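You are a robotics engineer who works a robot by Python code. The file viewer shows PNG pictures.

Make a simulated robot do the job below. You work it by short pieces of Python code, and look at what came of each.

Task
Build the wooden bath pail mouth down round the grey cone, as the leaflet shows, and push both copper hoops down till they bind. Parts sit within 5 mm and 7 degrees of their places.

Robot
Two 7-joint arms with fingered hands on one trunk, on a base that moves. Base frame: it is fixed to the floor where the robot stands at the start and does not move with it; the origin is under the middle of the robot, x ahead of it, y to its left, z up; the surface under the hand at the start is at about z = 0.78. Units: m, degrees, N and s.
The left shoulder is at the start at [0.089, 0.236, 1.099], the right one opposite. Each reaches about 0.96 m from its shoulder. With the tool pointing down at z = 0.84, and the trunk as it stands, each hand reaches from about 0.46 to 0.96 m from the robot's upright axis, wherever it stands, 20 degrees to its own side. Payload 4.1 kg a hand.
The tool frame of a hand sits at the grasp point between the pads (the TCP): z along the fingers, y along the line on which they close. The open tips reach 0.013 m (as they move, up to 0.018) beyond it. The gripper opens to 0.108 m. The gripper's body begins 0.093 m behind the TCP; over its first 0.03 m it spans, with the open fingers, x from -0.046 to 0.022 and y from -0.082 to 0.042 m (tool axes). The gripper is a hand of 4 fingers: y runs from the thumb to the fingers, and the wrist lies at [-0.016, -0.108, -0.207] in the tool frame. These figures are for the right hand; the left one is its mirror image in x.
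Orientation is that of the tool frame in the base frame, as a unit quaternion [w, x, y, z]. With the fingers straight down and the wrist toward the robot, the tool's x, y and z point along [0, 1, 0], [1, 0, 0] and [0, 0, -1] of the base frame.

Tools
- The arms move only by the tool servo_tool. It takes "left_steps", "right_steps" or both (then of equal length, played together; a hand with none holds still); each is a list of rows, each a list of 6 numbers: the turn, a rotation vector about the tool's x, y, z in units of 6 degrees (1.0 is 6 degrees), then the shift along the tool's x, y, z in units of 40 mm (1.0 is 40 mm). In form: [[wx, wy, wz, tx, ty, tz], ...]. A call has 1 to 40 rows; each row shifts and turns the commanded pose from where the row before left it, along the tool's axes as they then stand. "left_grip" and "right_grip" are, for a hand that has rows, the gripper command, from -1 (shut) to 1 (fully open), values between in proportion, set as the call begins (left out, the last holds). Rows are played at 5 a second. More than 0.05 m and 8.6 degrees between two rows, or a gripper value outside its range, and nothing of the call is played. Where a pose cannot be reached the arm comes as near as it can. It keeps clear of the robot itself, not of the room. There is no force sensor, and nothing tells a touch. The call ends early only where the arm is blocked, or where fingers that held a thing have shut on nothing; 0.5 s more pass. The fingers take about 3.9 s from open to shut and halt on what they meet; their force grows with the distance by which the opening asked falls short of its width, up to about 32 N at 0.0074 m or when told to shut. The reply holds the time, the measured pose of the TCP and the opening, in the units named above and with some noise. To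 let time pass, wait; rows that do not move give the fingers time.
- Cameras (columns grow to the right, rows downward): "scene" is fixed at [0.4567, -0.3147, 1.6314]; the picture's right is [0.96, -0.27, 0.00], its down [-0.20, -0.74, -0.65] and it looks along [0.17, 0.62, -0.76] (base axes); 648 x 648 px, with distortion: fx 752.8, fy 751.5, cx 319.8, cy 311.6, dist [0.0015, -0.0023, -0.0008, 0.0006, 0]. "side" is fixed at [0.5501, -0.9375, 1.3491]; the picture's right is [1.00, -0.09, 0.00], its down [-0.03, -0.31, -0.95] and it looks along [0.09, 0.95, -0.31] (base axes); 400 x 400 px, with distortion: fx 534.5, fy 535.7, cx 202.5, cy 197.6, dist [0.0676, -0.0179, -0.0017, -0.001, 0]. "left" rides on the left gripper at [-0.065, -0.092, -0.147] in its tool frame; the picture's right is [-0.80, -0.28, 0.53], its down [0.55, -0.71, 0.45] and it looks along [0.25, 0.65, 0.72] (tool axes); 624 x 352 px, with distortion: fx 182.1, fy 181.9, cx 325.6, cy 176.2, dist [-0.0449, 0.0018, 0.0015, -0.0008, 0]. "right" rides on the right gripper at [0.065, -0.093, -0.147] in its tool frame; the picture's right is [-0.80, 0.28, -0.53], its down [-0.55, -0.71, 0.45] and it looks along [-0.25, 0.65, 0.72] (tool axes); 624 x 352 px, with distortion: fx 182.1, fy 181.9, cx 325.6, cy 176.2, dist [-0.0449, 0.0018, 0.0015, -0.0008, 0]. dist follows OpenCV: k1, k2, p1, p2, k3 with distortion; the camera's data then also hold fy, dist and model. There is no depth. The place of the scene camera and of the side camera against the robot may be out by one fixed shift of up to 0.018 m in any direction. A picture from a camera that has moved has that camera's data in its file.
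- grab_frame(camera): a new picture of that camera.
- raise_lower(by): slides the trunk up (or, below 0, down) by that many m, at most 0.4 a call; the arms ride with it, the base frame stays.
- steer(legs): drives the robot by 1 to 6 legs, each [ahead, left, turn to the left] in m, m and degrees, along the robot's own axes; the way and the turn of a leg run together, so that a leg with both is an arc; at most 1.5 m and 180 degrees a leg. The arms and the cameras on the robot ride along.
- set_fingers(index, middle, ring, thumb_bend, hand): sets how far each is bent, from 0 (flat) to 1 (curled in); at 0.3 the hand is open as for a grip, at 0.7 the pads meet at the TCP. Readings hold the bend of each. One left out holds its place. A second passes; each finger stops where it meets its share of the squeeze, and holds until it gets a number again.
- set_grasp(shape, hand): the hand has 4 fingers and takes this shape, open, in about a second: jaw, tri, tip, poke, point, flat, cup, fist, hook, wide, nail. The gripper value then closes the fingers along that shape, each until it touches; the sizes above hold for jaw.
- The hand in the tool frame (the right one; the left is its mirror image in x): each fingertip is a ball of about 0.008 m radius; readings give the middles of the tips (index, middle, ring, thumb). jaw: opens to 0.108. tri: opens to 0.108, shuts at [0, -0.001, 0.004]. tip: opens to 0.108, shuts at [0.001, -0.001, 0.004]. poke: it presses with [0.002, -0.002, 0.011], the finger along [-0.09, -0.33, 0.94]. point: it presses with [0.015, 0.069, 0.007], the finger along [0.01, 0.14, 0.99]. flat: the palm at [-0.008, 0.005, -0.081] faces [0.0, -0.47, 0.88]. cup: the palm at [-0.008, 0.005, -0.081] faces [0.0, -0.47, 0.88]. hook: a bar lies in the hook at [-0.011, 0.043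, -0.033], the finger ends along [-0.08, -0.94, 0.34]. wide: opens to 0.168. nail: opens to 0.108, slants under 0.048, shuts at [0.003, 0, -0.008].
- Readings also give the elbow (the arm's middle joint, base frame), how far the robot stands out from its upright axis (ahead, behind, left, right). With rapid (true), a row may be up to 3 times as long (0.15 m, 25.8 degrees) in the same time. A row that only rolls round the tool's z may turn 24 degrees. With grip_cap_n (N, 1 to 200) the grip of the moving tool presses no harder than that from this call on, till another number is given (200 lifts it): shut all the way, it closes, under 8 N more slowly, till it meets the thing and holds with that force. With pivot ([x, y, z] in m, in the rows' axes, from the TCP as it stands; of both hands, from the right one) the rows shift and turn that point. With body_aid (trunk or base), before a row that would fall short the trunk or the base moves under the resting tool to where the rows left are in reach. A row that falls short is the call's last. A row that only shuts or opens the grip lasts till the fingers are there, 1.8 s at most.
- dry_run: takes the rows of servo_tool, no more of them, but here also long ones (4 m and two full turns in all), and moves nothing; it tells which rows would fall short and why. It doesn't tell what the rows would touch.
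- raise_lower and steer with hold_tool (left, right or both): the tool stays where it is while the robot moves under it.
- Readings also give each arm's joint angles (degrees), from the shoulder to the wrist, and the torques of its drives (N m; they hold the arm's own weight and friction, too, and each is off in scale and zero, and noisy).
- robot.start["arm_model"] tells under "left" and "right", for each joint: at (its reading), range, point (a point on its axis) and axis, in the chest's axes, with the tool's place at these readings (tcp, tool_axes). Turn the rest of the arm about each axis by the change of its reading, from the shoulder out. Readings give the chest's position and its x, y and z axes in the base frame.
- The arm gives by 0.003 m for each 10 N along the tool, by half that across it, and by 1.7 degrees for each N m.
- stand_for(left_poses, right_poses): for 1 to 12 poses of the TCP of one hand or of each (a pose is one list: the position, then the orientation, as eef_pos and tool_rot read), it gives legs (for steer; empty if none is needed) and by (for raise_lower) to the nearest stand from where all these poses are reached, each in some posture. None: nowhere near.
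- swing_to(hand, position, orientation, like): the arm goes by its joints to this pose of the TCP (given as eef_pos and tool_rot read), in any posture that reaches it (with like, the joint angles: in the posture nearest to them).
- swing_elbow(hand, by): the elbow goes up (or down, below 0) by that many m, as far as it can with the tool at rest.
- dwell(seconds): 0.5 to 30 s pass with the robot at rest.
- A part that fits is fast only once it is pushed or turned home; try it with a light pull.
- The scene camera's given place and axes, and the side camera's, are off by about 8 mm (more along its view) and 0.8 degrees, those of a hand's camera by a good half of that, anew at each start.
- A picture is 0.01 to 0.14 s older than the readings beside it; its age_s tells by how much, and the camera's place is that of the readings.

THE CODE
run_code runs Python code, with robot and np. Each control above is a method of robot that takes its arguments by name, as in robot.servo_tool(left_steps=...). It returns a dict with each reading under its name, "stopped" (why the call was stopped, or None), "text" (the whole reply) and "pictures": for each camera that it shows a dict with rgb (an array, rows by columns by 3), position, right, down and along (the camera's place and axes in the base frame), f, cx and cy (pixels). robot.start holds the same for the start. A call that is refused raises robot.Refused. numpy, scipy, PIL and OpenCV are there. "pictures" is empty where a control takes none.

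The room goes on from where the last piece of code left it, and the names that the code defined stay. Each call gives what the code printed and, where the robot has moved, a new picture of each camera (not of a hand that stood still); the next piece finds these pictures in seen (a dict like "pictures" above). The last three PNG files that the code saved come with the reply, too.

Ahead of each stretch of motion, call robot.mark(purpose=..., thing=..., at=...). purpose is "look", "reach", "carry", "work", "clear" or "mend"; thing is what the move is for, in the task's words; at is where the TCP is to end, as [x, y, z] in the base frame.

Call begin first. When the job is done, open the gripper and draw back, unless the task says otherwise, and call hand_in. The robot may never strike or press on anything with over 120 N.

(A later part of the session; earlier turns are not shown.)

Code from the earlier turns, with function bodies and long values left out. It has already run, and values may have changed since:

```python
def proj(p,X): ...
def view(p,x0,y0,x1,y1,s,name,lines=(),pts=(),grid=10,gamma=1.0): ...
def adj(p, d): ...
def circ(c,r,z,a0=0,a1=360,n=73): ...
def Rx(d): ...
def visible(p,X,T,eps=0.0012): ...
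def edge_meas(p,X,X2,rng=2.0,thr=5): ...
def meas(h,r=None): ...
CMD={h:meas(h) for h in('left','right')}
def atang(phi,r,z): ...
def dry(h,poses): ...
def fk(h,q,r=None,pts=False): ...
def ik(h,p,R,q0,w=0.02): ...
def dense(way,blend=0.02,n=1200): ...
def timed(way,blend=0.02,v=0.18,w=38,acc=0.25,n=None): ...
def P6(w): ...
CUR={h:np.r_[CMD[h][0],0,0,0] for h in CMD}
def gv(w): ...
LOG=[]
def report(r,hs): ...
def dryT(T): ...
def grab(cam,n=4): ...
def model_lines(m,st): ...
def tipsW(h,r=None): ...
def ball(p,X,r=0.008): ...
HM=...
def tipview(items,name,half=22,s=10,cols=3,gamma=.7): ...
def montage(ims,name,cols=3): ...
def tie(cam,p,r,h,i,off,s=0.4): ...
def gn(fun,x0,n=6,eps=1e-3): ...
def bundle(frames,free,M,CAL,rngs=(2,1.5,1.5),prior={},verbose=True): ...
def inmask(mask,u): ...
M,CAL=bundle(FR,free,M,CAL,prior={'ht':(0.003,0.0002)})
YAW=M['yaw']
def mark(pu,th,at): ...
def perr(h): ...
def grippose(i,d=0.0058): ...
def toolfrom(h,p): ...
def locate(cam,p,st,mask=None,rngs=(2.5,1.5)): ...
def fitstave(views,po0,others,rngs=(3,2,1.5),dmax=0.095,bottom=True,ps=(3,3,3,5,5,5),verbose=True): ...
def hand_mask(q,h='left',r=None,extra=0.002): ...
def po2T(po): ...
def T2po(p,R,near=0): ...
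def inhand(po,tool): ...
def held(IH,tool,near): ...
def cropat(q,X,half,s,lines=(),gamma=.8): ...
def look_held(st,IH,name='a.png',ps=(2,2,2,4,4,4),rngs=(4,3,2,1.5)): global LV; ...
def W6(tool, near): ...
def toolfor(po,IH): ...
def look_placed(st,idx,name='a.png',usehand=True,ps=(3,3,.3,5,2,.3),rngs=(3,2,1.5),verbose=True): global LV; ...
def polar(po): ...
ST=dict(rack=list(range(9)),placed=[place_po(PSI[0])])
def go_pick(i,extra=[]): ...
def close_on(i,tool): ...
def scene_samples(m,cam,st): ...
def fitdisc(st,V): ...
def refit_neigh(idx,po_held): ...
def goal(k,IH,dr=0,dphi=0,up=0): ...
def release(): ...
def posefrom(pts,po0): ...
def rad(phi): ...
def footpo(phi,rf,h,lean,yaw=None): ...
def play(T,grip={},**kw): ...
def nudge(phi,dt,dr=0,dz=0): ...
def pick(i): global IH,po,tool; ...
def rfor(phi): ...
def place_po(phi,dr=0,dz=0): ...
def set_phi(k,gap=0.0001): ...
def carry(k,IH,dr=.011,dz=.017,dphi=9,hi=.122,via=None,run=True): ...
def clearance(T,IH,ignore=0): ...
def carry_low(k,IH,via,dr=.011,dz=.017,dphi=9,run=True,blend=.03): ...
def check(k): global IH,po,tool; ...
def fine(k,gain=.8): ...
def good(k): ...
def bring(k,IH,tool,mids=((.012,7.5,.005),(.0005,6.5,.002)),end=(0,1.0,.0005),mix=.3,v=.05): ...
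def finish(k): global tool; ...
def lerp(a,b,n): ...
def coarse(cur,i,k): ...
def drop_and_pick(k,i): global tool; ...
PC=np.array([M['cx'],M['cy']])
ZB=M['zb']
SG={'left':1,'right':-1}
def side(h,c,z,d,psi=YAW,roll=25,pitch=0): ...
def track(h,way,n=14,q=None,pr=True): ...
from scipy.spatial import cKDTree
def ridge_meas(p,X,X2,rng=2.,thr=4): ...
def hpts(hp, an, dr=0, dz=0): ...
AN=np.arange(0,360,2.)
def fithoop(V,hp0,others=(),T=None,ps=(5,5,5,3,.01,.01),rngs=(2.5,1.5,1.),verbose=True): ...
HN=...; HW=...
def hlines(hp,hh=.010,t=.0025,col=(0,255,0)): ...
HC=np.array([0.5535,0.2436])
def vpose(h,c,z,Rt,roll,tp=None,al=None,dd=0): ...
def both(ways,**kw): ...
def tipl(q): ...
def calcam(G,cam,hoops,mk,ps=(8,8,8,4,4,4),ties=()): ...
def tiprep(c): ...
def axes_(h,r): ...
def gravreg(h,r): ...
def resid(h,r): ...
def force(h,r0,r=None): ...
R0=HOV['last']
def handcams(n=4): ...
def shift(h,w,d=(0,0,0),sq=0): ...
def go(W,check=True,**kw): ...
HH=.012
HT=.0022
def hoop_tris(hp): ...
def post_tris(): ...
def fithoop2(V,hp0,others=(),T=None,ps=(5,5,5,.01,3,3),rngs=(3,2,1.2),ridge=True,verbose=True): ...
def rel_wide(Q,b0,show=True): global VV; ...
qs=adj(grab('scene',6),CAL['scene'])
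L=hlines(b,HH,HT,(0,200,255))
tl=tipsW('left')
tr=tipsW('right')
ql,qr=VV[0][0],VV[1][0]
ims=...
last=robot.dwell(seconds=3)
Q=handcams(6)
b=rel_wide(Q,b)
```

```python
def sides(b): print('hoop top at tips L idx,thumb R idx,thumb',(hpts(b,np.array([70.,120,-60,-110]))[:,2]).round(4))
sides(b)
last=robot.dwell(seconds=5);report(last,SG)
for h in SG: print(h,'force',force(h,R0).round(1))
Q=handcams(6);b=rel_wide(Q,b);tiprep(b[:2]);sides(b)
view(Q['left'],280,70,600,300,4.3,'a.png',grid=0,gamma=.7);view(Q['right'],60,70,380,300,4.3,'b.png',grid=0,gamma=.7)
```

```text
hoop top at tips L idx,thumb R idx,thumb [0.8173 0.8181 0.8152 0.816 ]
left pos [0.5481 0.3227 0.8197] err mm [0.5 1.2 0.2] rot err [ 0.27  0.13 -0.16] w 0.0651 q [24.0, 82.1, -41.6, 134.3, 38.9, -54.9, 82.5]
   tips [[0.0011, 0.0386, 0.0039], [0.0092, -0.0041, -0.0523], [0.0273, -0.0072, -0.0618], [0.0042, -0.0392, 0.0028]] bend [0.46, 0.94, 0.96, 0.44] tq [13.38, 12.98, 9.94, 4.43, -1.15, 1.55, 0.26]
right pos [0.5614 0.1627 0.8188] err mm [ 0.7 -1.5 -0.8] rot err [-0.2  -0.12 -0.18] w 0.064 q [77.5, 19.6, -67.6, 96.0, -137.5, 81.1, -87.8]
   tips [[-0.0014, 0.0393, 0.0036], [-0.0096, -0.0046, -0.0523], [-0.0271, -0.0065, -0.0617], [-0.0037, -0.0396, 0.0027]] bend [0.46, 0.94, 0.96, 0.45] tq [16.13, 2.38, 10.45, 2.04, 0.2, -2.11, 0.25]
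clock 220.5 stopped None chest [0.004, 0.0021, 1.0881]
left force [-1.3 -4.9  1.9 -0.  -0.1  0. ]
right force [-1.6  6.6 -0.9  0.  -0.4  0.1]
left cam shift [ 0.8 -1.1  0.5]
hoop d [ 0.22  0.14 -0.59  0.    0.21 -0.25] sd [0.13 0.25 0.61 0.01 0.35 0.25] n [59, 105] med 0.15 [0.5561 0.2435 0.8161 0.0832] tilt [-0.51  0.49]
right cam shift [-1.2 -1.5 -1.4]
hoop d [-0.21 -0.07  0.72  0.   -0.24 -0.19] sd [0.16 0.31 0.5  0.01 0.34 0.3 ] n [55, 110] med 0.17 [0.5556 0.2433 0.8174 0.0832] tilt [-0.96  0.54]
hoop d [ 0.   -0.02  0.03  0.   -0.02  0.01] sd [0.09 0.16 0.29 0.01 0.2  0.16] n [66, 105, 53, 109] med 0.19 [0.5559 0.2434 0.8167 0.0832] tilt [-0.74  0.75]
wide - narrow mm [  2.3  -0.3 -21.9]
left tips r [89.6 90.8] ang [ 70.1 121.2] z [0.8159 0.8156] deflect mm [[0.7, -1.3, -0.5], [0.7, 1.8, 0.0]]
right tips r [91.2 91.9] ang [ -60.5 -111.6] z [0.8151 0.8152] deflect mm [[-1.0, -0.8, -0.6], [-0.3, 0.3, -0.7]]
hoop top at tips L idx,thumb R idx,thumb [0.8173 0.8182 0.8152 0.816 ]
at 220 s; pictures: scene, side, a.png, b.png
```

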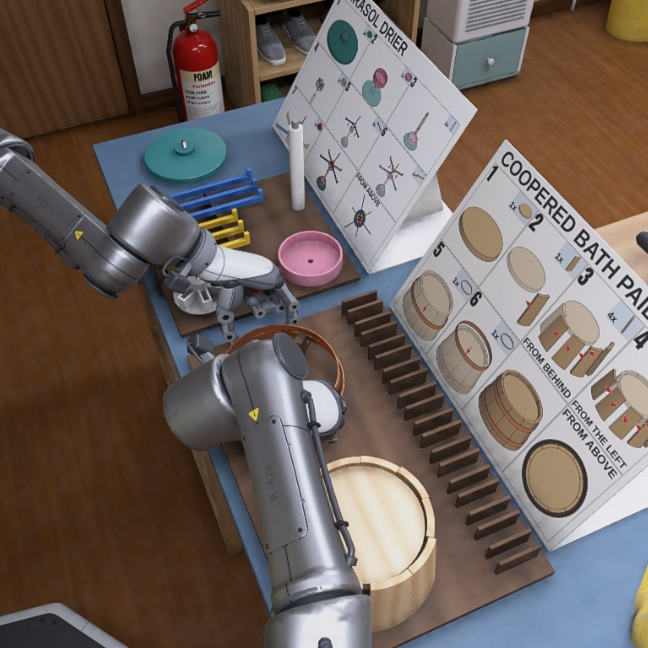

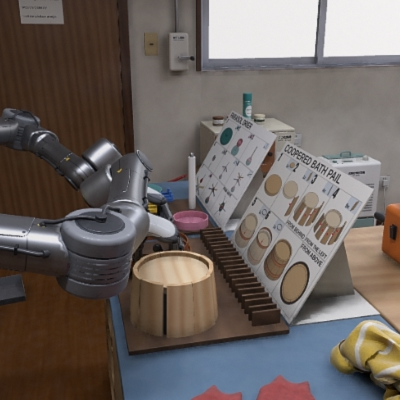

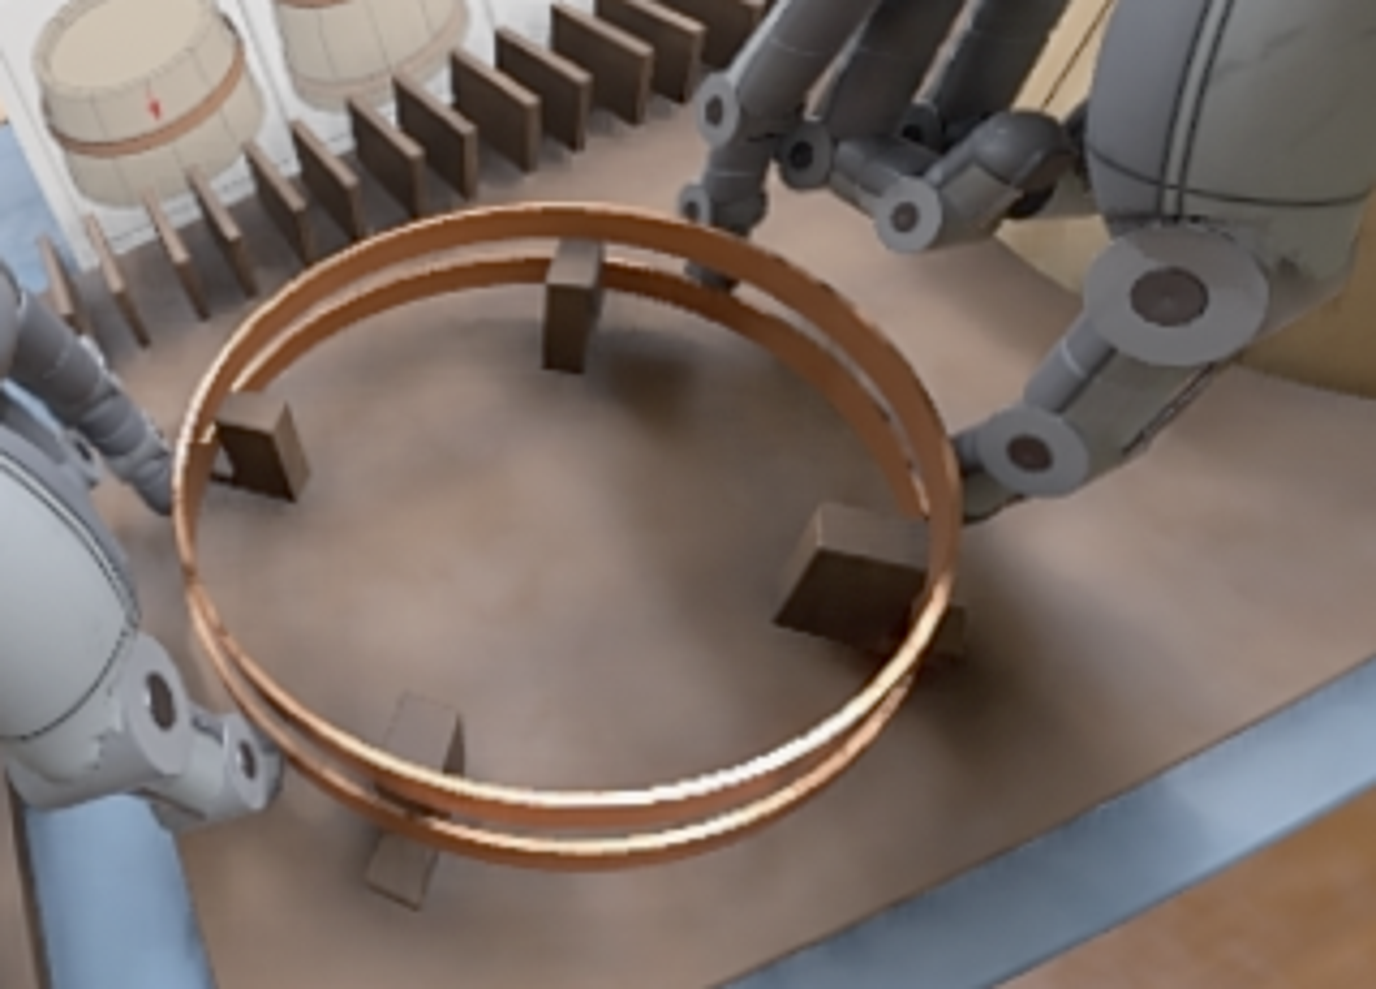

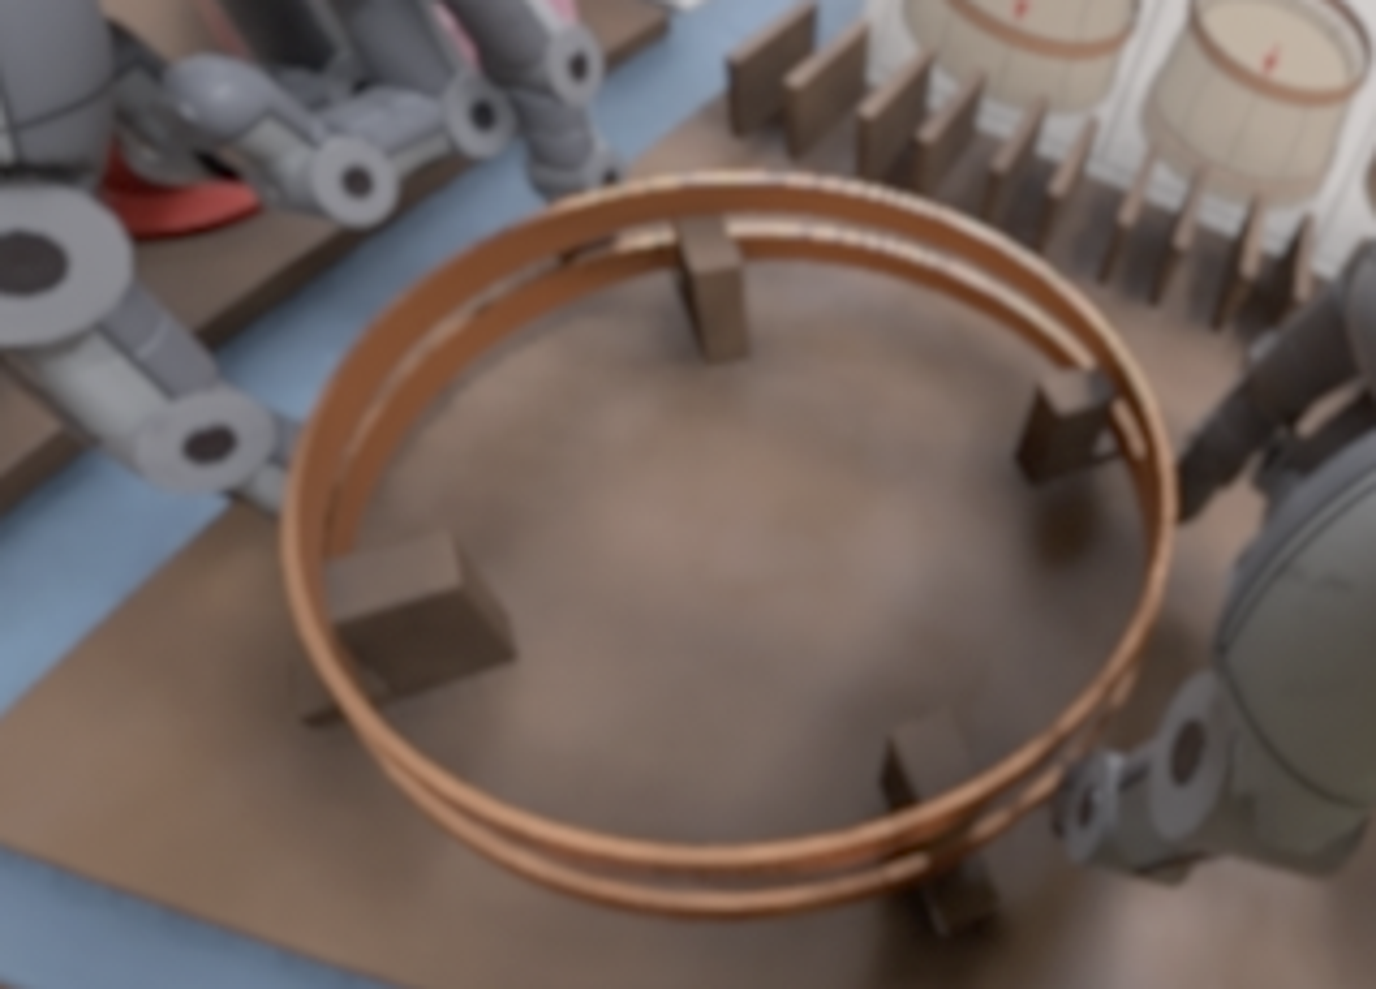

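```python
W={h:[CUR[h],shift(h,CUR[h],(-.0023,.0003,-.003)),shift(h,CUR[h],(-.0023,.0003,-.008)),shift(h,CUR[h],(-.0023,.0003,-.010),-.010)] for h in SG}
mark('mend','wide copper hoop',W['left'][-1]);r=go(W,blend=.001,v=.02,acc=.02);tiprep(HC)
last=robot.set_fingers(index=.42,thumb_bend=.41,hand='left');report(last,['left']);tiprep(HC)
```

```text
left pos [0.5456 0.3325 0.8106] err mm [1.2 0.7 1.1] rot err [ 0.1   0.13 -0.08] w 0.0635 q [21.8, 82.7, -41.3, 133.4, 38.0, -52.6, 82.1]
   tips [[-0.0004, 0.0402, 0.0035], [0.0098, -0.0046, -0.0504], [0.0272, -0.0072, -0.06], [0.0042, -0.0399, 0.0037]] bend [0.46, 0.93, 0.95, 0.47] tq [11.57, 15.82, 9.96, 2.27, -1.25, 0.5, 0.0]
right pos [0.5602 0.1573 0.8114] err mm [0.9 2.8 1.8] rot err [ 0.05 -0.05 -0.09] w 0.066 q [76.6, 20.3, -68.3, 97.0, -138.2, 80.5, -87.2]
   tips [[-0.0001, 0.0395, 0.0039], [-0.0093, -0.0042, -0.0508], [-0.0271, -0.0069, -0.0597], [-0.0043, -0.0414, 0.003]] bend [0.46, 0.93, 0.95, 0.44] tq [15.38, 4.19, 9.75, 0.69, 0.15, -0.43, 0.2]
clock 222.5 stopped stopped in row 9 (left hand): the held thing left the tool; the commanded pose is now the measured one chest [0.004, 0.0021, 1.0881]
clock: 222.5
left_eef_pos: [0.5456, 0.3325, 0.8106]
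left_tool_rot: [0.106, 0.654, 0.743, -0.089]
left_width: 0.0635
left_shape: tip
left_bend: [0.46, 0.93, 0.95, 0.47]
left_fingertips: [[-0.0004, 0.0402, 0.0035], [0.0098, -0.0046, -0.0504], [0.0272, -0.0072, -0.06], [0.0042, -0.0399, 0.0037]]
left_joint angles: [21.8, 82.7, -41.3, 133.4, 38.0, -52.6, 82.1]
left_joint torques: [11.57, 15.82, 9.96, 2.27, -1.25, 0.5, 0.0]
left_elbow: [0.169, 0.6054, 1.042]
right_eef_pos: [0.5602, 0.1573, 0.8114]
right_tool_rot: [-0.088, 0.685, 0.718, 0.085]
right_width: 0.066
right_shape: tip
right_bend: [0.46, 0.93, 0.95, 0.44]
right_fingertips: [[-0.0001, 0.0395, 0.0039], [-0.0093, -0.0042, -0.0508], [-0.0271, -0.0069, -0.0597], [-0.0043, -0.0414, 0.003]]
right_joint angles: [76.6, 20.3, -68.3, 97.0, -138.2, 80.5, -87.2]
right_joint torques: [15.38, 4.19, 9.75, 0.69, 0.15, -0.43, 0.2]
right_elbow: [0.4694, -0.2509, 1.0286]
left joints allow a turn about the tool's z of: [30.0, -100.0]
right joints allow a turn about the tool's z of: [310.0, -60.0]
trunk travel left (down, up): [-0.595, 0.345]
robot x, y, heading: [0.0022, 0.0007, -0.1]
stands out: [0.62, 0.289, 0.684, 0.322]
chest position: [0.004, 0.0021, 1.0881]
chest axes: [[1.0, 0.0, -0.0037], [0.0, 1.0, -0.002], [0.0037, 0.002, 1.0]]
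stopped in row 9 (left hand): the held thing left the tool; the commanded pose is now the measured one
left force [-1.7  0.2  1.7]
right force [-1.9  0.4 -0.8]
left tips r [98.1 99.1] ang [ 70.9 118.9] z [0.8076 0.8056] deflect mm [[-0.8, 0.3, -0.9], [0.7, 1.1, 0.9]]
right tips r [95.5 97.9] ang [ -61.1 -110.6] z [0.8077 0.8074] deflect mm [[0.3, -0.6, -0.3], [-0.9, -1.5, -0.4]]
left pos [0.5454 0.3327 0.8104] err mm [1.  0.9 0.9] rot err [ 0.1   0.13 -0.08] w 0.0779 q [21.8, 82.7, -41.3, 133.4, 38.0, -52.6, 82.1]
   tips [[-0.0079, 0.0451, 0.004], [0.0098, -0.0046, -0.0504], [0.0272, -0.0072, -0.06], [0.0043, -0.048, 0.0033]] bend [0.42, 0.93, 0.95, 0.41] tq [12.3, 15.4, 9.52, 2.57, -1.33, 0.41, 0.04]
clock 223.4 stopped None chest [0.0039, 0.0021, 1.0881]
left tips r [ 94.1 102.8] ang [ 66.4 123.1] z [0.809  0.8057] deflect mm [[-8.3, 5.2, -0.4], [0.8, -7.0, 0.5]]
right tips r [95.4 97.9] ang [ -61.1 -110.6] z [0.8078 0.8075] deflect mm [[0.3, -0.6, -0.3], [-0.9, -1.5, -0.4]]
at 223 s; pictures: scene, right, left, side
```

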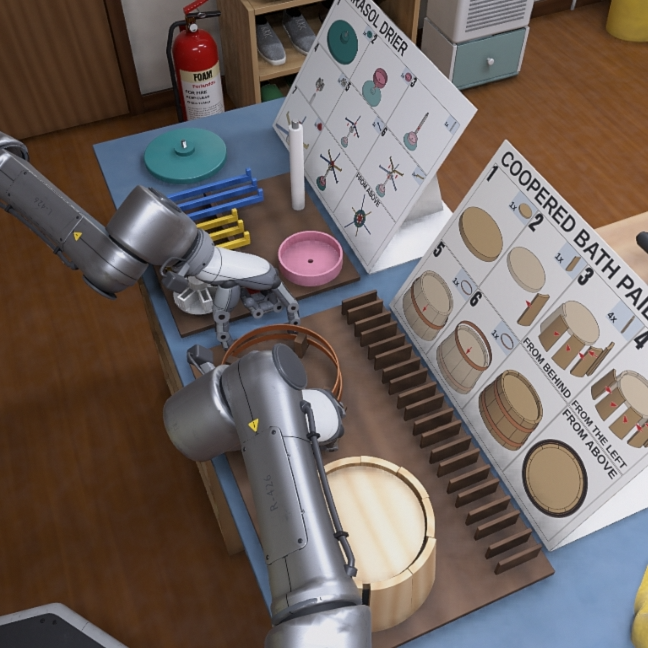

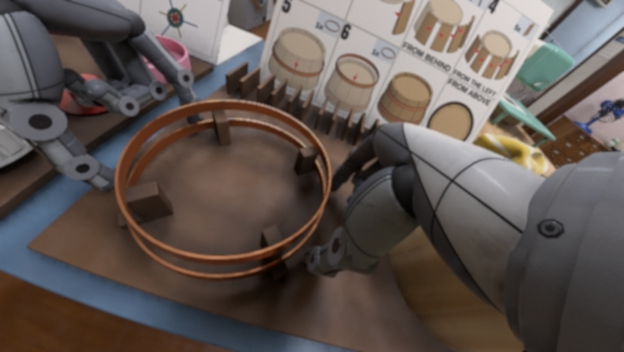

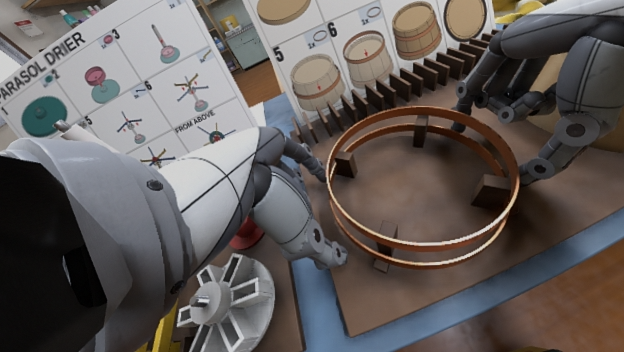

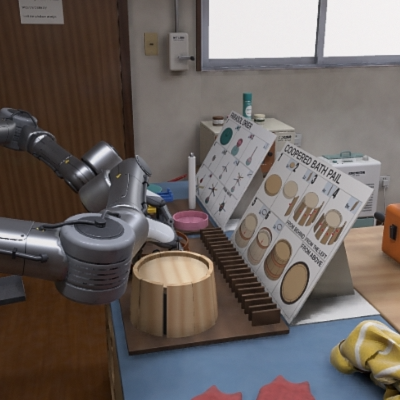

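```python
def resync(hs=SG,r=None):
    for h in hs: CMD[h]=meas(h,r);CUR[h]=W6(CMD[h],CUR[h][3])
resync(r=LOG[-1])
def go(W,check=True,**kw):
    T=both(W,**kw)
    if check: t=dryT(T);assert t.startswith('every'),t
    r=play(T)
    if r['stopped']: resync(W)
    for h in W: print(h,'force',force(h,R0)[:3].round(1))
    return r
last=robot.set_fingers(index=.42,thumb_bend=.41,hand='right');report(last,SG);tiprep(HC)
Q=handcams(6);b=rel_wide(Q,HW);tiprep(b[:2])
TP={h:np.array(last[h+'_fingertips'])[[0,3]] for h in SG}
AL=7.5;RO={'left':18,'right':15}
for h in SG: print(h,CUR[h],vpose(h,HC,.803,.091,RO[h]))
```

```text
left pos [0.5454 0.3326 0.8105] err mm [-0.2  0.1 -0.1] rot err [0. 0. 0.] w 0.0779 q [21.8, 82.7, -41.3, 133.4, 38.0, -52.6, 82.1]
   tips [[-0.0079, 0.0451, 0.004], [0.0098, -0.0046, -0.0504], [0.0272, -0.0072, -0.06], [0.0043, -0.048, 0.0033]] bend [0.42, 0.93, 0.95, 0.41] tq [11.85, 15.52, 9.57, 2.49, -1.33, 0.42, 0.06]
right pos [0.5602 0.1573 0.8115] err mm [0.  0.  0.1] rot err [0. 0. 0.] w 0.0786 q [76.6, 20.3, -68.3, 97.0, -138.2, 80.5, -87.2]
   tips [[0.0077, 0.0458, 0.0046], [-0.0093, -0.0042, -0.0508], [-0.0271, -0.0069, -0.0597], [-0.0051, -0.0477, 0.0029]] bend [0.42, 0.93, 0.95, 0.41] tq [15.28, 5.18, 9.66, 0.92, 0.09, -0.54, 0.18]
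clock 224.3 stopped None chest [0.0039, 0.0021, 1.0881]
left tips r [ 94.1 102.7] ang [ 66.3 123.1] z [0.8091 0.8058] deflect mm [[-8.3, 5.2, -0.4], [0.8, -7.0, 0.5]]
right tips r [ 91.8 101.3] ang [ -55.4 -113.7] z [0.809  0.8074] deflect mm [[8.1, 5.7, 0.4], [-1.7, -7.8, -0.5]]
left cam shift [0.3 0.2 0.4]
hoop d [-0.97  0.98 -0.23  0.    0.35  0.07] sd [0.1  0.17 0.37 0.01 0.24 0.19] n [118, 106] med 0.16 [0.5526 0.2446 0.8103 0.0832] tilt [0.35 0.07]
right cam shift [-1.2 -0.9 -0.6]
hoop d [-1.14  0.95 -0.26  0.    0.1   0.44] sd [0.13 0.19 0.36 0.01 0.26 0.25] n [105, 106] med 0.17 [0.5524 0.2446 0.8102 0.0832] tilt [0.1  0.44]
hoop d [-1.09  0.96 -0.01 -0.    0.18  0.17] sd [0.07 0.1  0.19 0.01 0.14 0.13] n [118, 106, 104, 106] med 0.19 [0.5524 0.2446 0.8105 0.0832] tilt [0.18 0.17]
wide - narrow mm [ -1.1   0.9 -28. ]
left tips r [ 93.6 101.3] ang [ 65.5 122.9] z [0.8091 0.8058] deflect mm [[-8.3, 5.2, -0.4], [0.8, -7.0, 0.5]]
right tips r [ 93.2 101.8] ang [ -55.3 -112.9] z [0.809  0.8074] deflect mm [[8.1, 5.7, 0.4], [-1.7, -7.8, -0.5]]
left [  0.5456   0.3325   0.8106   7.3418  -0.3667 -15.9161] [  0.5441   0.324    0.8059  14.7342   1.898  -17.9079]
right [ 0.5602  0.1573  0.8114  2.6842 -0.086  14.057 ] [ 0.5647  0.1642  0.8063 -0.2963  1.0238 15.0005]
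at 224 s; pictures: scene, right, side
```

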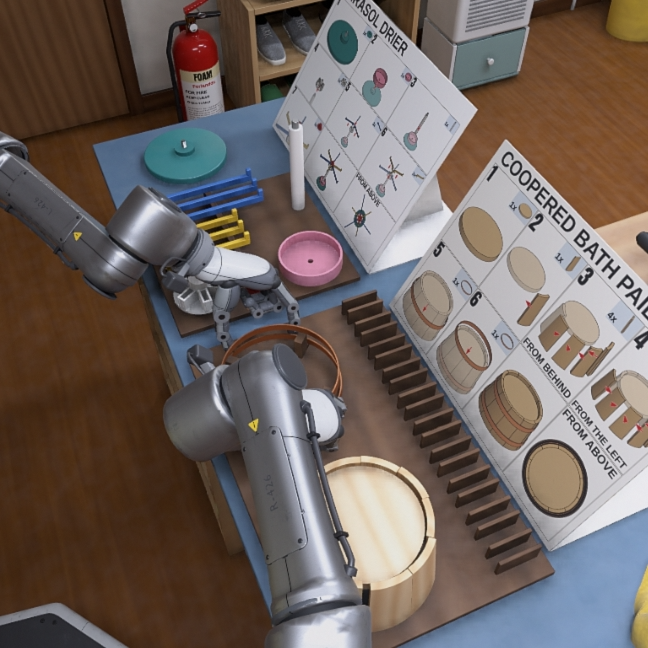

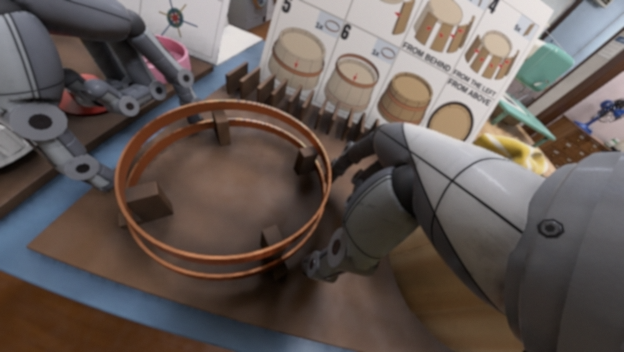

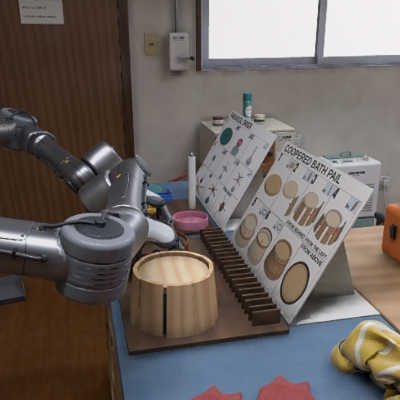

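```python
AL=7.
c0=HC+[-.001,0]
W={h:[CUR[h],vpose(h,c0,.8032,.092,RO[h],dd=.003),vpose(h,c0,.8032,.092,RO[h],dd=-.0055)] for h in SG}
print(dryT({h:W[h][1:]+[vpose(h,c_,z_,.092,RO[h],dd=-.0055) for c_,z_ in((HC,.92),(PC,.92),(PC,.82))] for h in SG})[:120])
mark('reach','wide copper hoop',W['left'][-1]);r=go(W,blend=.001,v=.02,acc=.02,w=15);tiprep(HC)
Q=handcams(4);b=rel_wide(Q,HW);tiprep(b[:2])
```

```text
every row is in reach
left fingertips at the last pose, as now bent (base frame): [[0.626, 0.068, 0.819], [0.571, 0.089,
left pos [0.5454 0.3229 0.806 ] err mm [ 1.1  3.1 -0.1] rot err [0.51 0.03 0.11] w 0.0812 q [22.2, 79.5, -41.1, 134.5, 36.3, -59.6, 89.5]
   tips [[-0.0086, 0.0474, 0.004], [0.0098, -0.0046, -0.0504], [0.0272, -0.0072, -0.06], [0.0049, -0.0479, 0.0033]] bend [0.41, 0.93, 0.95, 0.39] tq [14.54, 10.41, 9.5, 6.64, -0.91, 2.66, 0.43]
right pos [0.5631 0.1632 0.806 ] err mm [ 0.7 -5.2 -0.5] rot err [-0.21  0.07 -0.04] w 0.0805 q [76.4, 18.5, -68.1, 94.7, -138.7, 81.7, -84.6]
   tips [[0.0095, 0.0462, 0.0044], [-0.0093, -0.0042, -0.0508], [-0.0271, -0.0069, -0.0597], [-0.0046, -0.0479, 0.0027]] bend [0.41, 0.93, 0.95, 0.39] tq [16.11, -2.63, 10.7, 3.62, 1.1, -3.55, 0.21]
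clock 226.7 stopped None chest [0.0039, 0.0021, 1.0881]
left force [  0.3 -10.4   1.5]
right force [-3.7 12.8 -2.3]
left tips r [91.2 90.1] ang [ 63.9 128. ] z [0.8033 0.8029] deflect mm [[-0.7, 2.3, 0.0], [0.6, 0.1, 0.0]]
right tips r [90.2 91.9] ang [ -51.7 -114.7] z [0.8033 0.8031] deflect mm [[1.8, 0.4, -0.2], [0.5, -0.2, -0.2]]
left cam shift [-0.  -1.2 -1.5]
hoop d [-0.39  0.42 -0.3   0.    0.51  0.2 ] sd [0.1  0.23 0.45 0.01 0.32 0.23] n [101, 89] med 0.18 [0.5531 0.2441 0.8102 0.0832] tilt [0.51 0.2 ]
right cam shift [-0.4 -0.9 -1. ]
hoop d [-0.3   0.73  0.01  0.    0.04  0.06] sd [0.16 0.32 0.41 0.01 0.33 0.33] n [92, 94] med 0.17 [0.5532 0.2444 0.8105 0.0832] tilt [0.04 0.06]
hoop d [-0.31  0.67 -0.14 -0.    0.28  0.04] sd [0.07 0.16 0.24 0.01 0.19 0.16] n [99, 91, 92, 91] med 0.18 [0.5532 0.2443 0.8104 0.0832] tilt [0.27 0.04]
wide - narrow mm [ -0.3   0.6 -28.2]
left tips r [90.7 89.4] ang [ 63.6 128.2] z [0.8033 0.8029] deflect mm [[-0.7, 2.3, 0.0], [0.6, 0.1, 0.0]]
right tips r [90.9 92.4] ang [ -51.8 -114.4] z [0.8033 0.8031] deflect mm [[1.8, 0.4, -0.2], [0.5, -0.2, -0.2]]
at 227 s; pictures: scene, right, left, side
```

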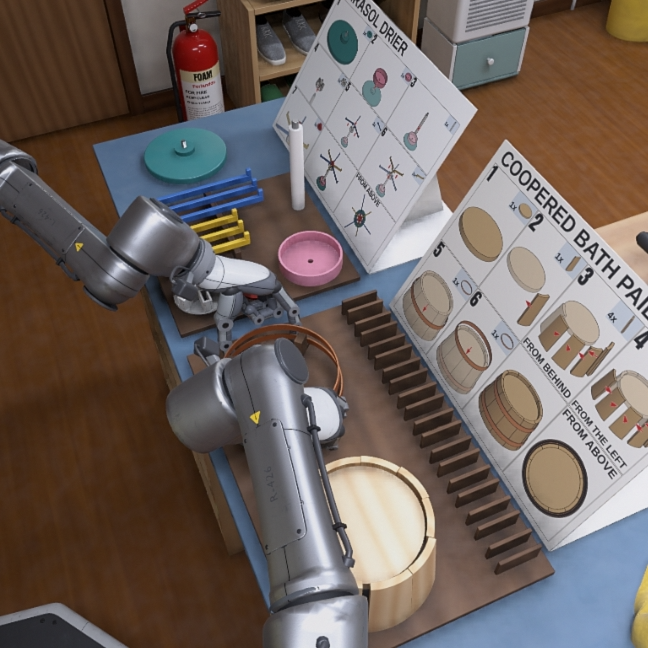

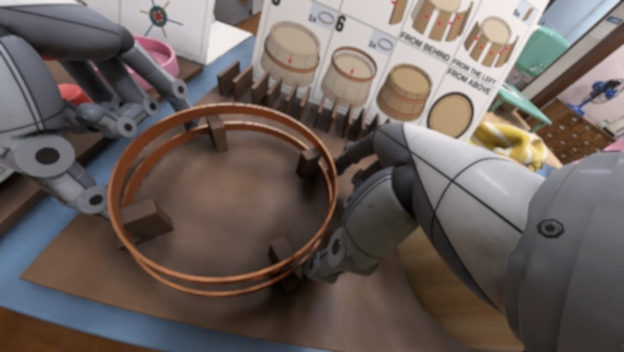

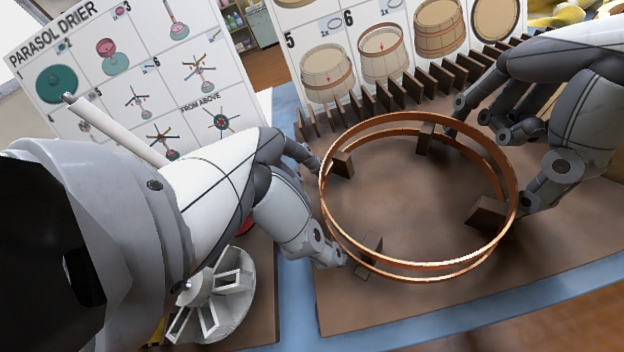

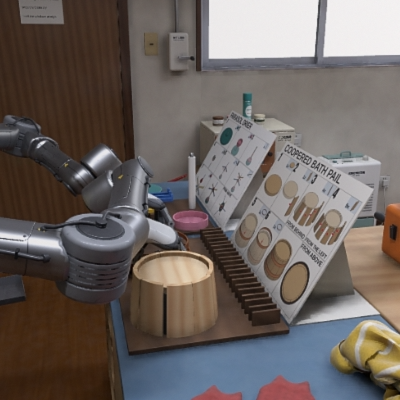

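```python
W={h:[CUR[h],shift(h,CUR[h],(0,-.0003,.011))] for h in SG}
mark('carry','wide copper hoop',W['left'][-1]);r=go(W,v=.015,acc=.02)
Q=handcams(4);b=rel_wide(Q,b+[0,0,.010,0,0,0]);tiprep(b[:2]);sides(b)
```

```text
left pos [0.5433 0.3224 0.8155] err mm [-1.   2.9 -1.6] rot err [ 0.44 -0.06  0.12] w 0.081 q [22.8, 80.5, -40.3, 135.3, 37.7, -60.0, 89.6]
   tips [[-0.0069, 0.046, 0.0061], [0.0098, -0.0046, -0.0504], [0.0272, -0.0072, -0.06], [0.0057, -0.0488, 0.0034]] bend [0.41, 0.93, 0.95, 0.36] tq [14.4, 10.32, 9.93, 6.41, -0.98, 2.62, 0.49]
right pos [0.5627 0.1647 0.8159] err mm [ 0.3 -3.4 -1.6] rot err [-0.3   0.32 -0.09] w 0.0805 q [77.2, 18.7, -67.5, 94.9, -137.6, 82.3, -84.7]
   tips [[0.0099, 0.0454, 0.0043], [-0.0093, -0.0042, -0.0508], [-0.0271, -0.0069, -0.0597], [-0.0065, -0.0495, 0.0028]] bend [0.42, 0.93, 0.95, 0.39] tq [16.34, -1.72, 11.12, 3.23, 0.64, -3.88, 0.3]
clock 228.7 stopped None chest [0.004, 0.0021, 1.0881]
left force [  0.1 -10.2   1.6]
right force [-1.8 14.2 -2.4]
left cam shift [ 0.1 -0.6 -0.3]
hoop d [ 0.61 -0.52  0.22 -0.   -1.33  0.79] sd [0.15 0.38 0.72 0.01 0.5  0.34] n [2, 109] med 0.18 [0.5538 0.2438 0.8206 0.0832] tilt [-1.05  0.84]
right cam shift [-0.8 -0.2 -1.3]
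hoop d [-0.27  1.64  0.35 -0.   -0.68 -1.02] sd [0.25 0.39 0.51 0.01 0.39 0.42] n [0, 108] med 0.11 [0.5529 0.246  0.8207 0.0832] tilt [-0.41 -0.97]
hoop d [ 0.89  0.12 -0.14 -0.   -1.22  0.32] sd [0.12 0.2  0.31 0.01 0.24 0.2 ] n [2, 106, 2, 103] med 0.14 [0.5541 0.2444 0.8202 0.0832] tilt [-0.95  0.36]
wide - narrow mm [  0.6   0.7 -18.3]
left tips r [88.7 91.8] ang [ 66.3 130.2] z [0.8104 0.812 ] deflect mm [[1.0, 0.9, 2.1], [1.4, -0.8, 0.1]]
right tips r [88.3 94. ] ang [ -52.2 -115.9] z [0.8132 0.8127] deflect mm [[2.2, -0.4, -0.3], [-1.4, -1.8, -0.1]]
hoop top at tips L idx,thumb R idx,thumb [0.8202 0.8214 0.8191 0.8202]
at 229 s; pictures: scene, right, left, side
```

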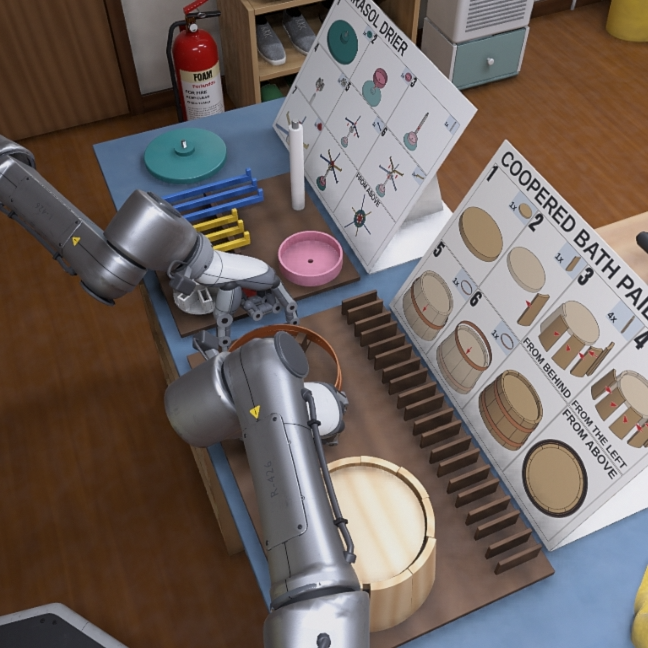

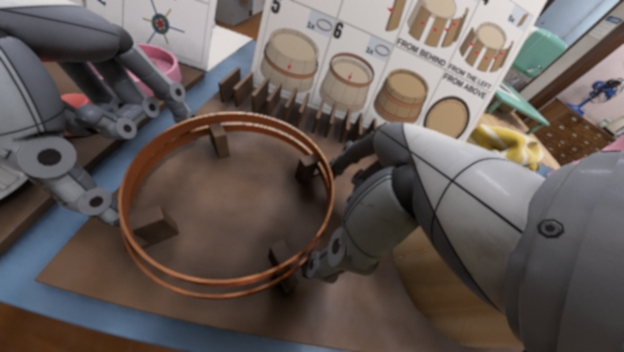

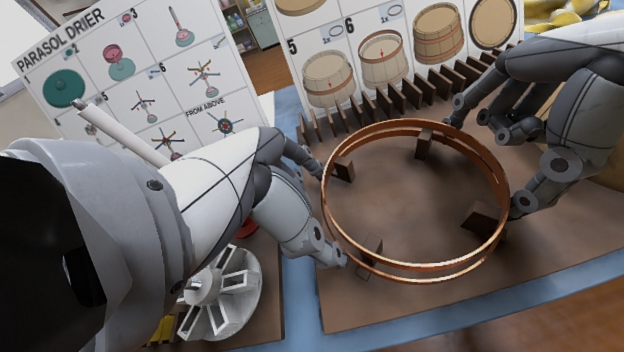

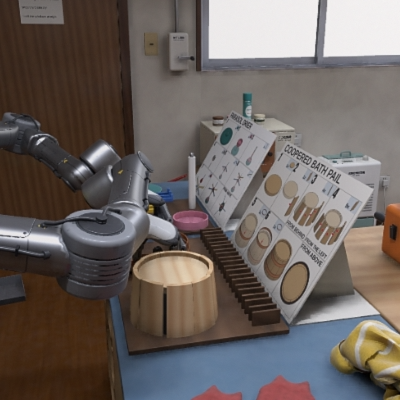

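```python
W={h:[CUR[h],shift(h,CUR[h],(-.0005,-.0005,.004)),shift(h,CUR[h],(-.0005,-.0005,.048))] for h in SG}
mark('carry','wide copper hoop',W['left'][-1]);r=go(W,v=.018,acc=.025,blend=.002)
Q=handcams(4);b=rel_wide(Q,b+[0,0,.048,0,0,0]);tiprep(b[:2]);sides(b)
L=hlines(b,HH,HT,(0,200,255))+hlines(HN,HH,HT)
view(VV[0][0],280,70,600,320,4.3,'a.png',lines=L,grid=0,gamma=.7)
```

```text
left pos [0.5426 0.3211 0.8629] err mm [-1.2  2.1 -2.2] rot err [0.49 0.18 0.09] w 0.081 q [27.1, 84.5, -37.3, 137.9, 46.1, -62.3, 89.3]
   tips [[-0.0086, 0.0473, 0.0043], [0.0098, -0.0046, -0.0504], [0.0272, -0.0072, -0.06], [0.005, -0.0468, 0.0028]] bend [0.4, 0.93, 0.95, 0.4] tq [14.19, 11.3, 10.46, 5.5, -1.11, 2.58, 0.44]
right pos [0.5636 0.1636 0.8661] err mm [ 1.7 -4.   0.6] rot err [-0.3  -0.04  0.19] w 0.0802 q [80.8, 20.0, -64.1, 96.3, -133.5, 85.4, -85.9]
   tips [[0.008, 0.0471, 0.0047], [-0.0093, -0.0042, -0.0508], [-0.0271, -0.0069, -0.0597], [-0.0049, -0.0475, 0.0025]] bend [0.4, 0.93, 0.95, 0.43] tq [16.55, -0.52, 11.25, 2.52, 0.74, -3.55, 0.49]
clock 232.6 stopped None chest [0.0046, 0.0022, 1.0874]
left force [-1.2 -9.6  1.9]
right force [-2.5 13.2 -1.6]
left cam shift [ 0.3  0.  -0.9]
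hoop d [-0.09 -1.28  1.33  0.    1.03 -0.61] sd [0.14 0.3  0.28 0.01 0.24 0.25] n [94, 129] med 0.17 [0.554  0.2432 0.8695 0.0832] tilt [ 0.08 -0.24]
right cam shift [-0.9 -0.6 -0.5]
hoop d [ 1.34  0.2   1.3   0.    0.02 -1.76] sd [0.18 0.27 0.26 0.01 0.25 0.26] n [76, 148] med 0.19 [0.5555 0.2446 0.8695 0.0832] tilt [-0.92 -1.39]
hoop d [-0.06 -1.16  1.3   0.    0.95 -0.76] sd [0.1  0.19 0.11 0.01 0.13 0.17] n [93, 131, 91, 140] med 0.17 [0.5541 0.2433 0.8695 0.0832] tilt [-0.  -0.4]
wide - narrow mm [ 0.5 -0.4 31. ]
left tips r [88.3 90.8] ang [ 65.5 129.6] z [0.8598 0.8603] deflect mm [[-0.7, 2.2, 0.3], [0.7, 1.2, -0.5]]
right tips r [91.  91.6] ang [ -51.5 -114.6] z [0.8628 0.8632] deflect mm [[0.3, 1.3, 0.1], [0.2, 0.2, -0.4]]
hoop top at tips L idx,thumb R idx,thumb [0.869 0.869 0.87  0.87 ]
at 233 s; pictures: scene, right, left, side, a.png
```

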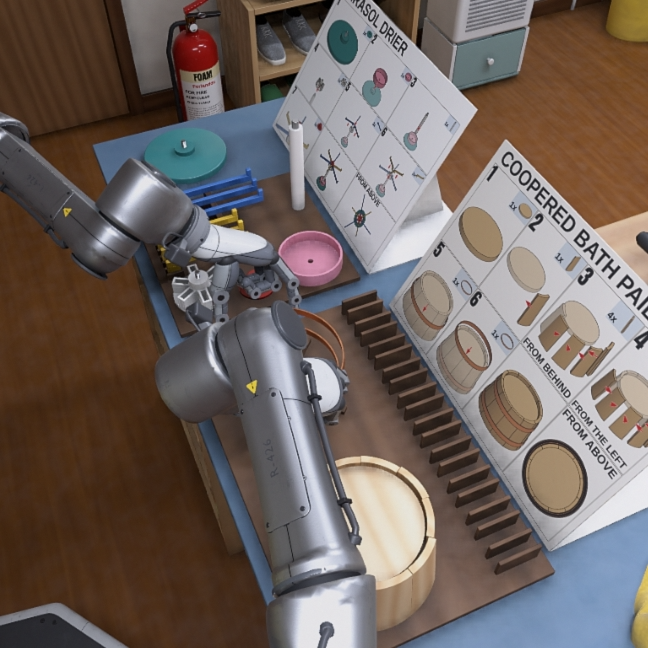

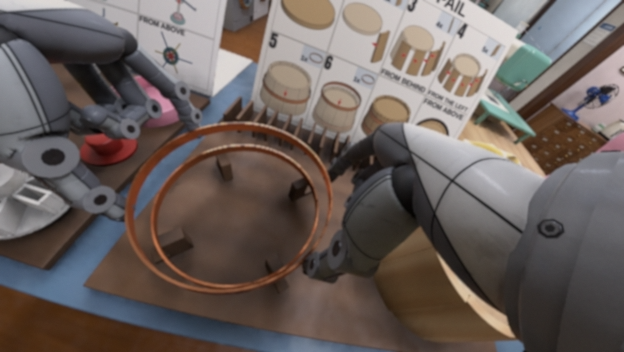

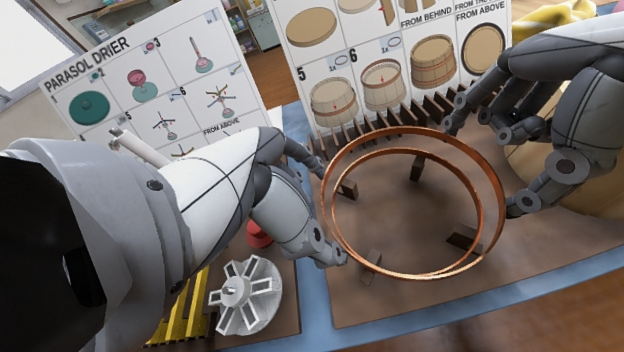

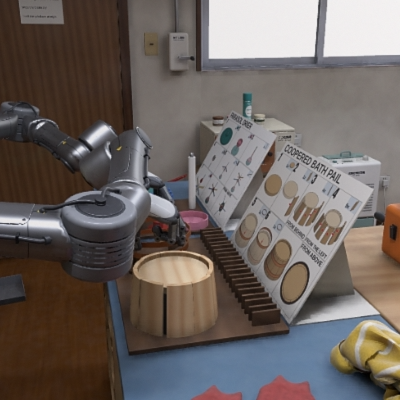

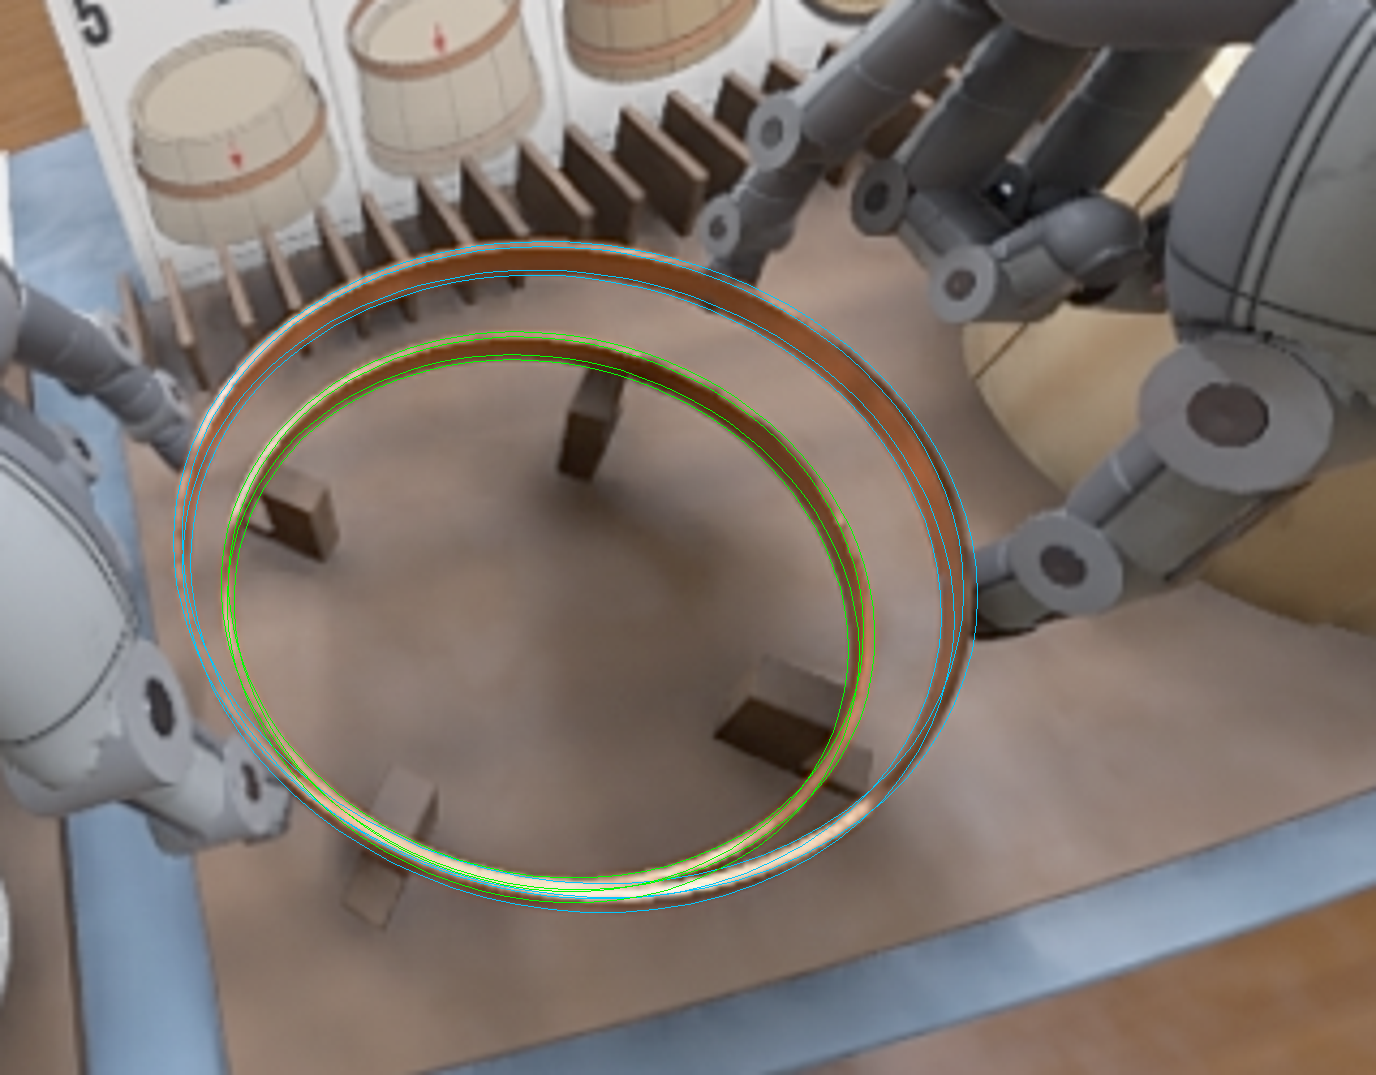

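```python
dxy=PC+[-.0008,.0002]-b[:2]
W={h:[CUR[h],shift(h,CUR[h],(0,0,.060)),shift(h,CUR[h],np.r_[dxy,.060]),shift(h,CUR[h],np.r_[dxy,.046])] for h in SG}
mark('carry','wide copper hoop',W['left'][-1]);r=go(W,v=.065,acc=.06,blend=.016)
b0=b+np.r_[dxy,.046,0,0,0];tiprep(PC)
Q=handcams(4);qs=adj(grab('scene',4),CAL['scene']);qd=adj(grab('side',4),CAL['side'])
L=hlines(b0,HH,HT,(0,200,255))+[circ(PC+ST['disc'],M['rd'],M['zd'])]
c=np.r_[PC,.88]
montage([cropat(Q['left'],c,125,2.76,L),cropat(Q['right'],c,125,2.76,L),cropat(qs,c,110,3.13,L),cropat(qd,c,65,5.3,L)],'a.png',cols=2)
```

```text
left pos [0.5784 0.0685 0.9092] err mm [ 0.9  2.6 -1.9] rot err [0.51 0.05 0.27] w 0.0811 q [60.6, 46.2, -56.8, 134.1, 41.3, -98.0, 108.2]
   tips [[-0.009, 0.0467, 0.0036], [0.0098, -0.0046, -0.0504], [0.0272, -0.0072, -0.06], [0.0049, -0.0477, 0.0025]] bend [0.41, 0.93, 0.95, 0.39] tq [21.48, 1.78, 9.85, 3.17, -1.71, 2.65, 0.44]
right pos [ 0.5969 -0.0901  0.9111] err mm [ 1.3 -4.6 -0.4] rot err [-0.47  0.2  -0.43] w 0.0803 q [70.2, 56.4, -54.3, 112.4, -119.8, 76.2, -103.8]
   tips [[0.009, 0.0469, 0.0051], [-0.0093, -0.0042, -0.0508], [-0.0271, -0.0069, -0.0597], [-0.0044, -0.0476, 0.0029]] bend [0.41, 0.93, 0.95, 0.38] tq [15.06, 0.89, 10.26, 2.65, 2.38, -3.87, 0.31]
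clock 239.1 stopped None chest [0.0041, -0.001, 1.0887]
left force [  3.  -11.3  -1.8]
right force [-2.3 14.7 -0.9]
left tips r [89.1 90.8] ang [ 65.1 129.2] z [0.907  0.9069] deflect mm [[-1.1, 1.6, -0.4], [0.6, 0.3, -0.8]]
right tips r [90.1 91.5] ang [ -52.1 -115.5] z [0.9074 0.9082] deflect mm [[1.3, 1.1, 0.5], [0.7, 0.1, 0.0]]
at 239 s; pictures: scene, right, left, side, a.png
```

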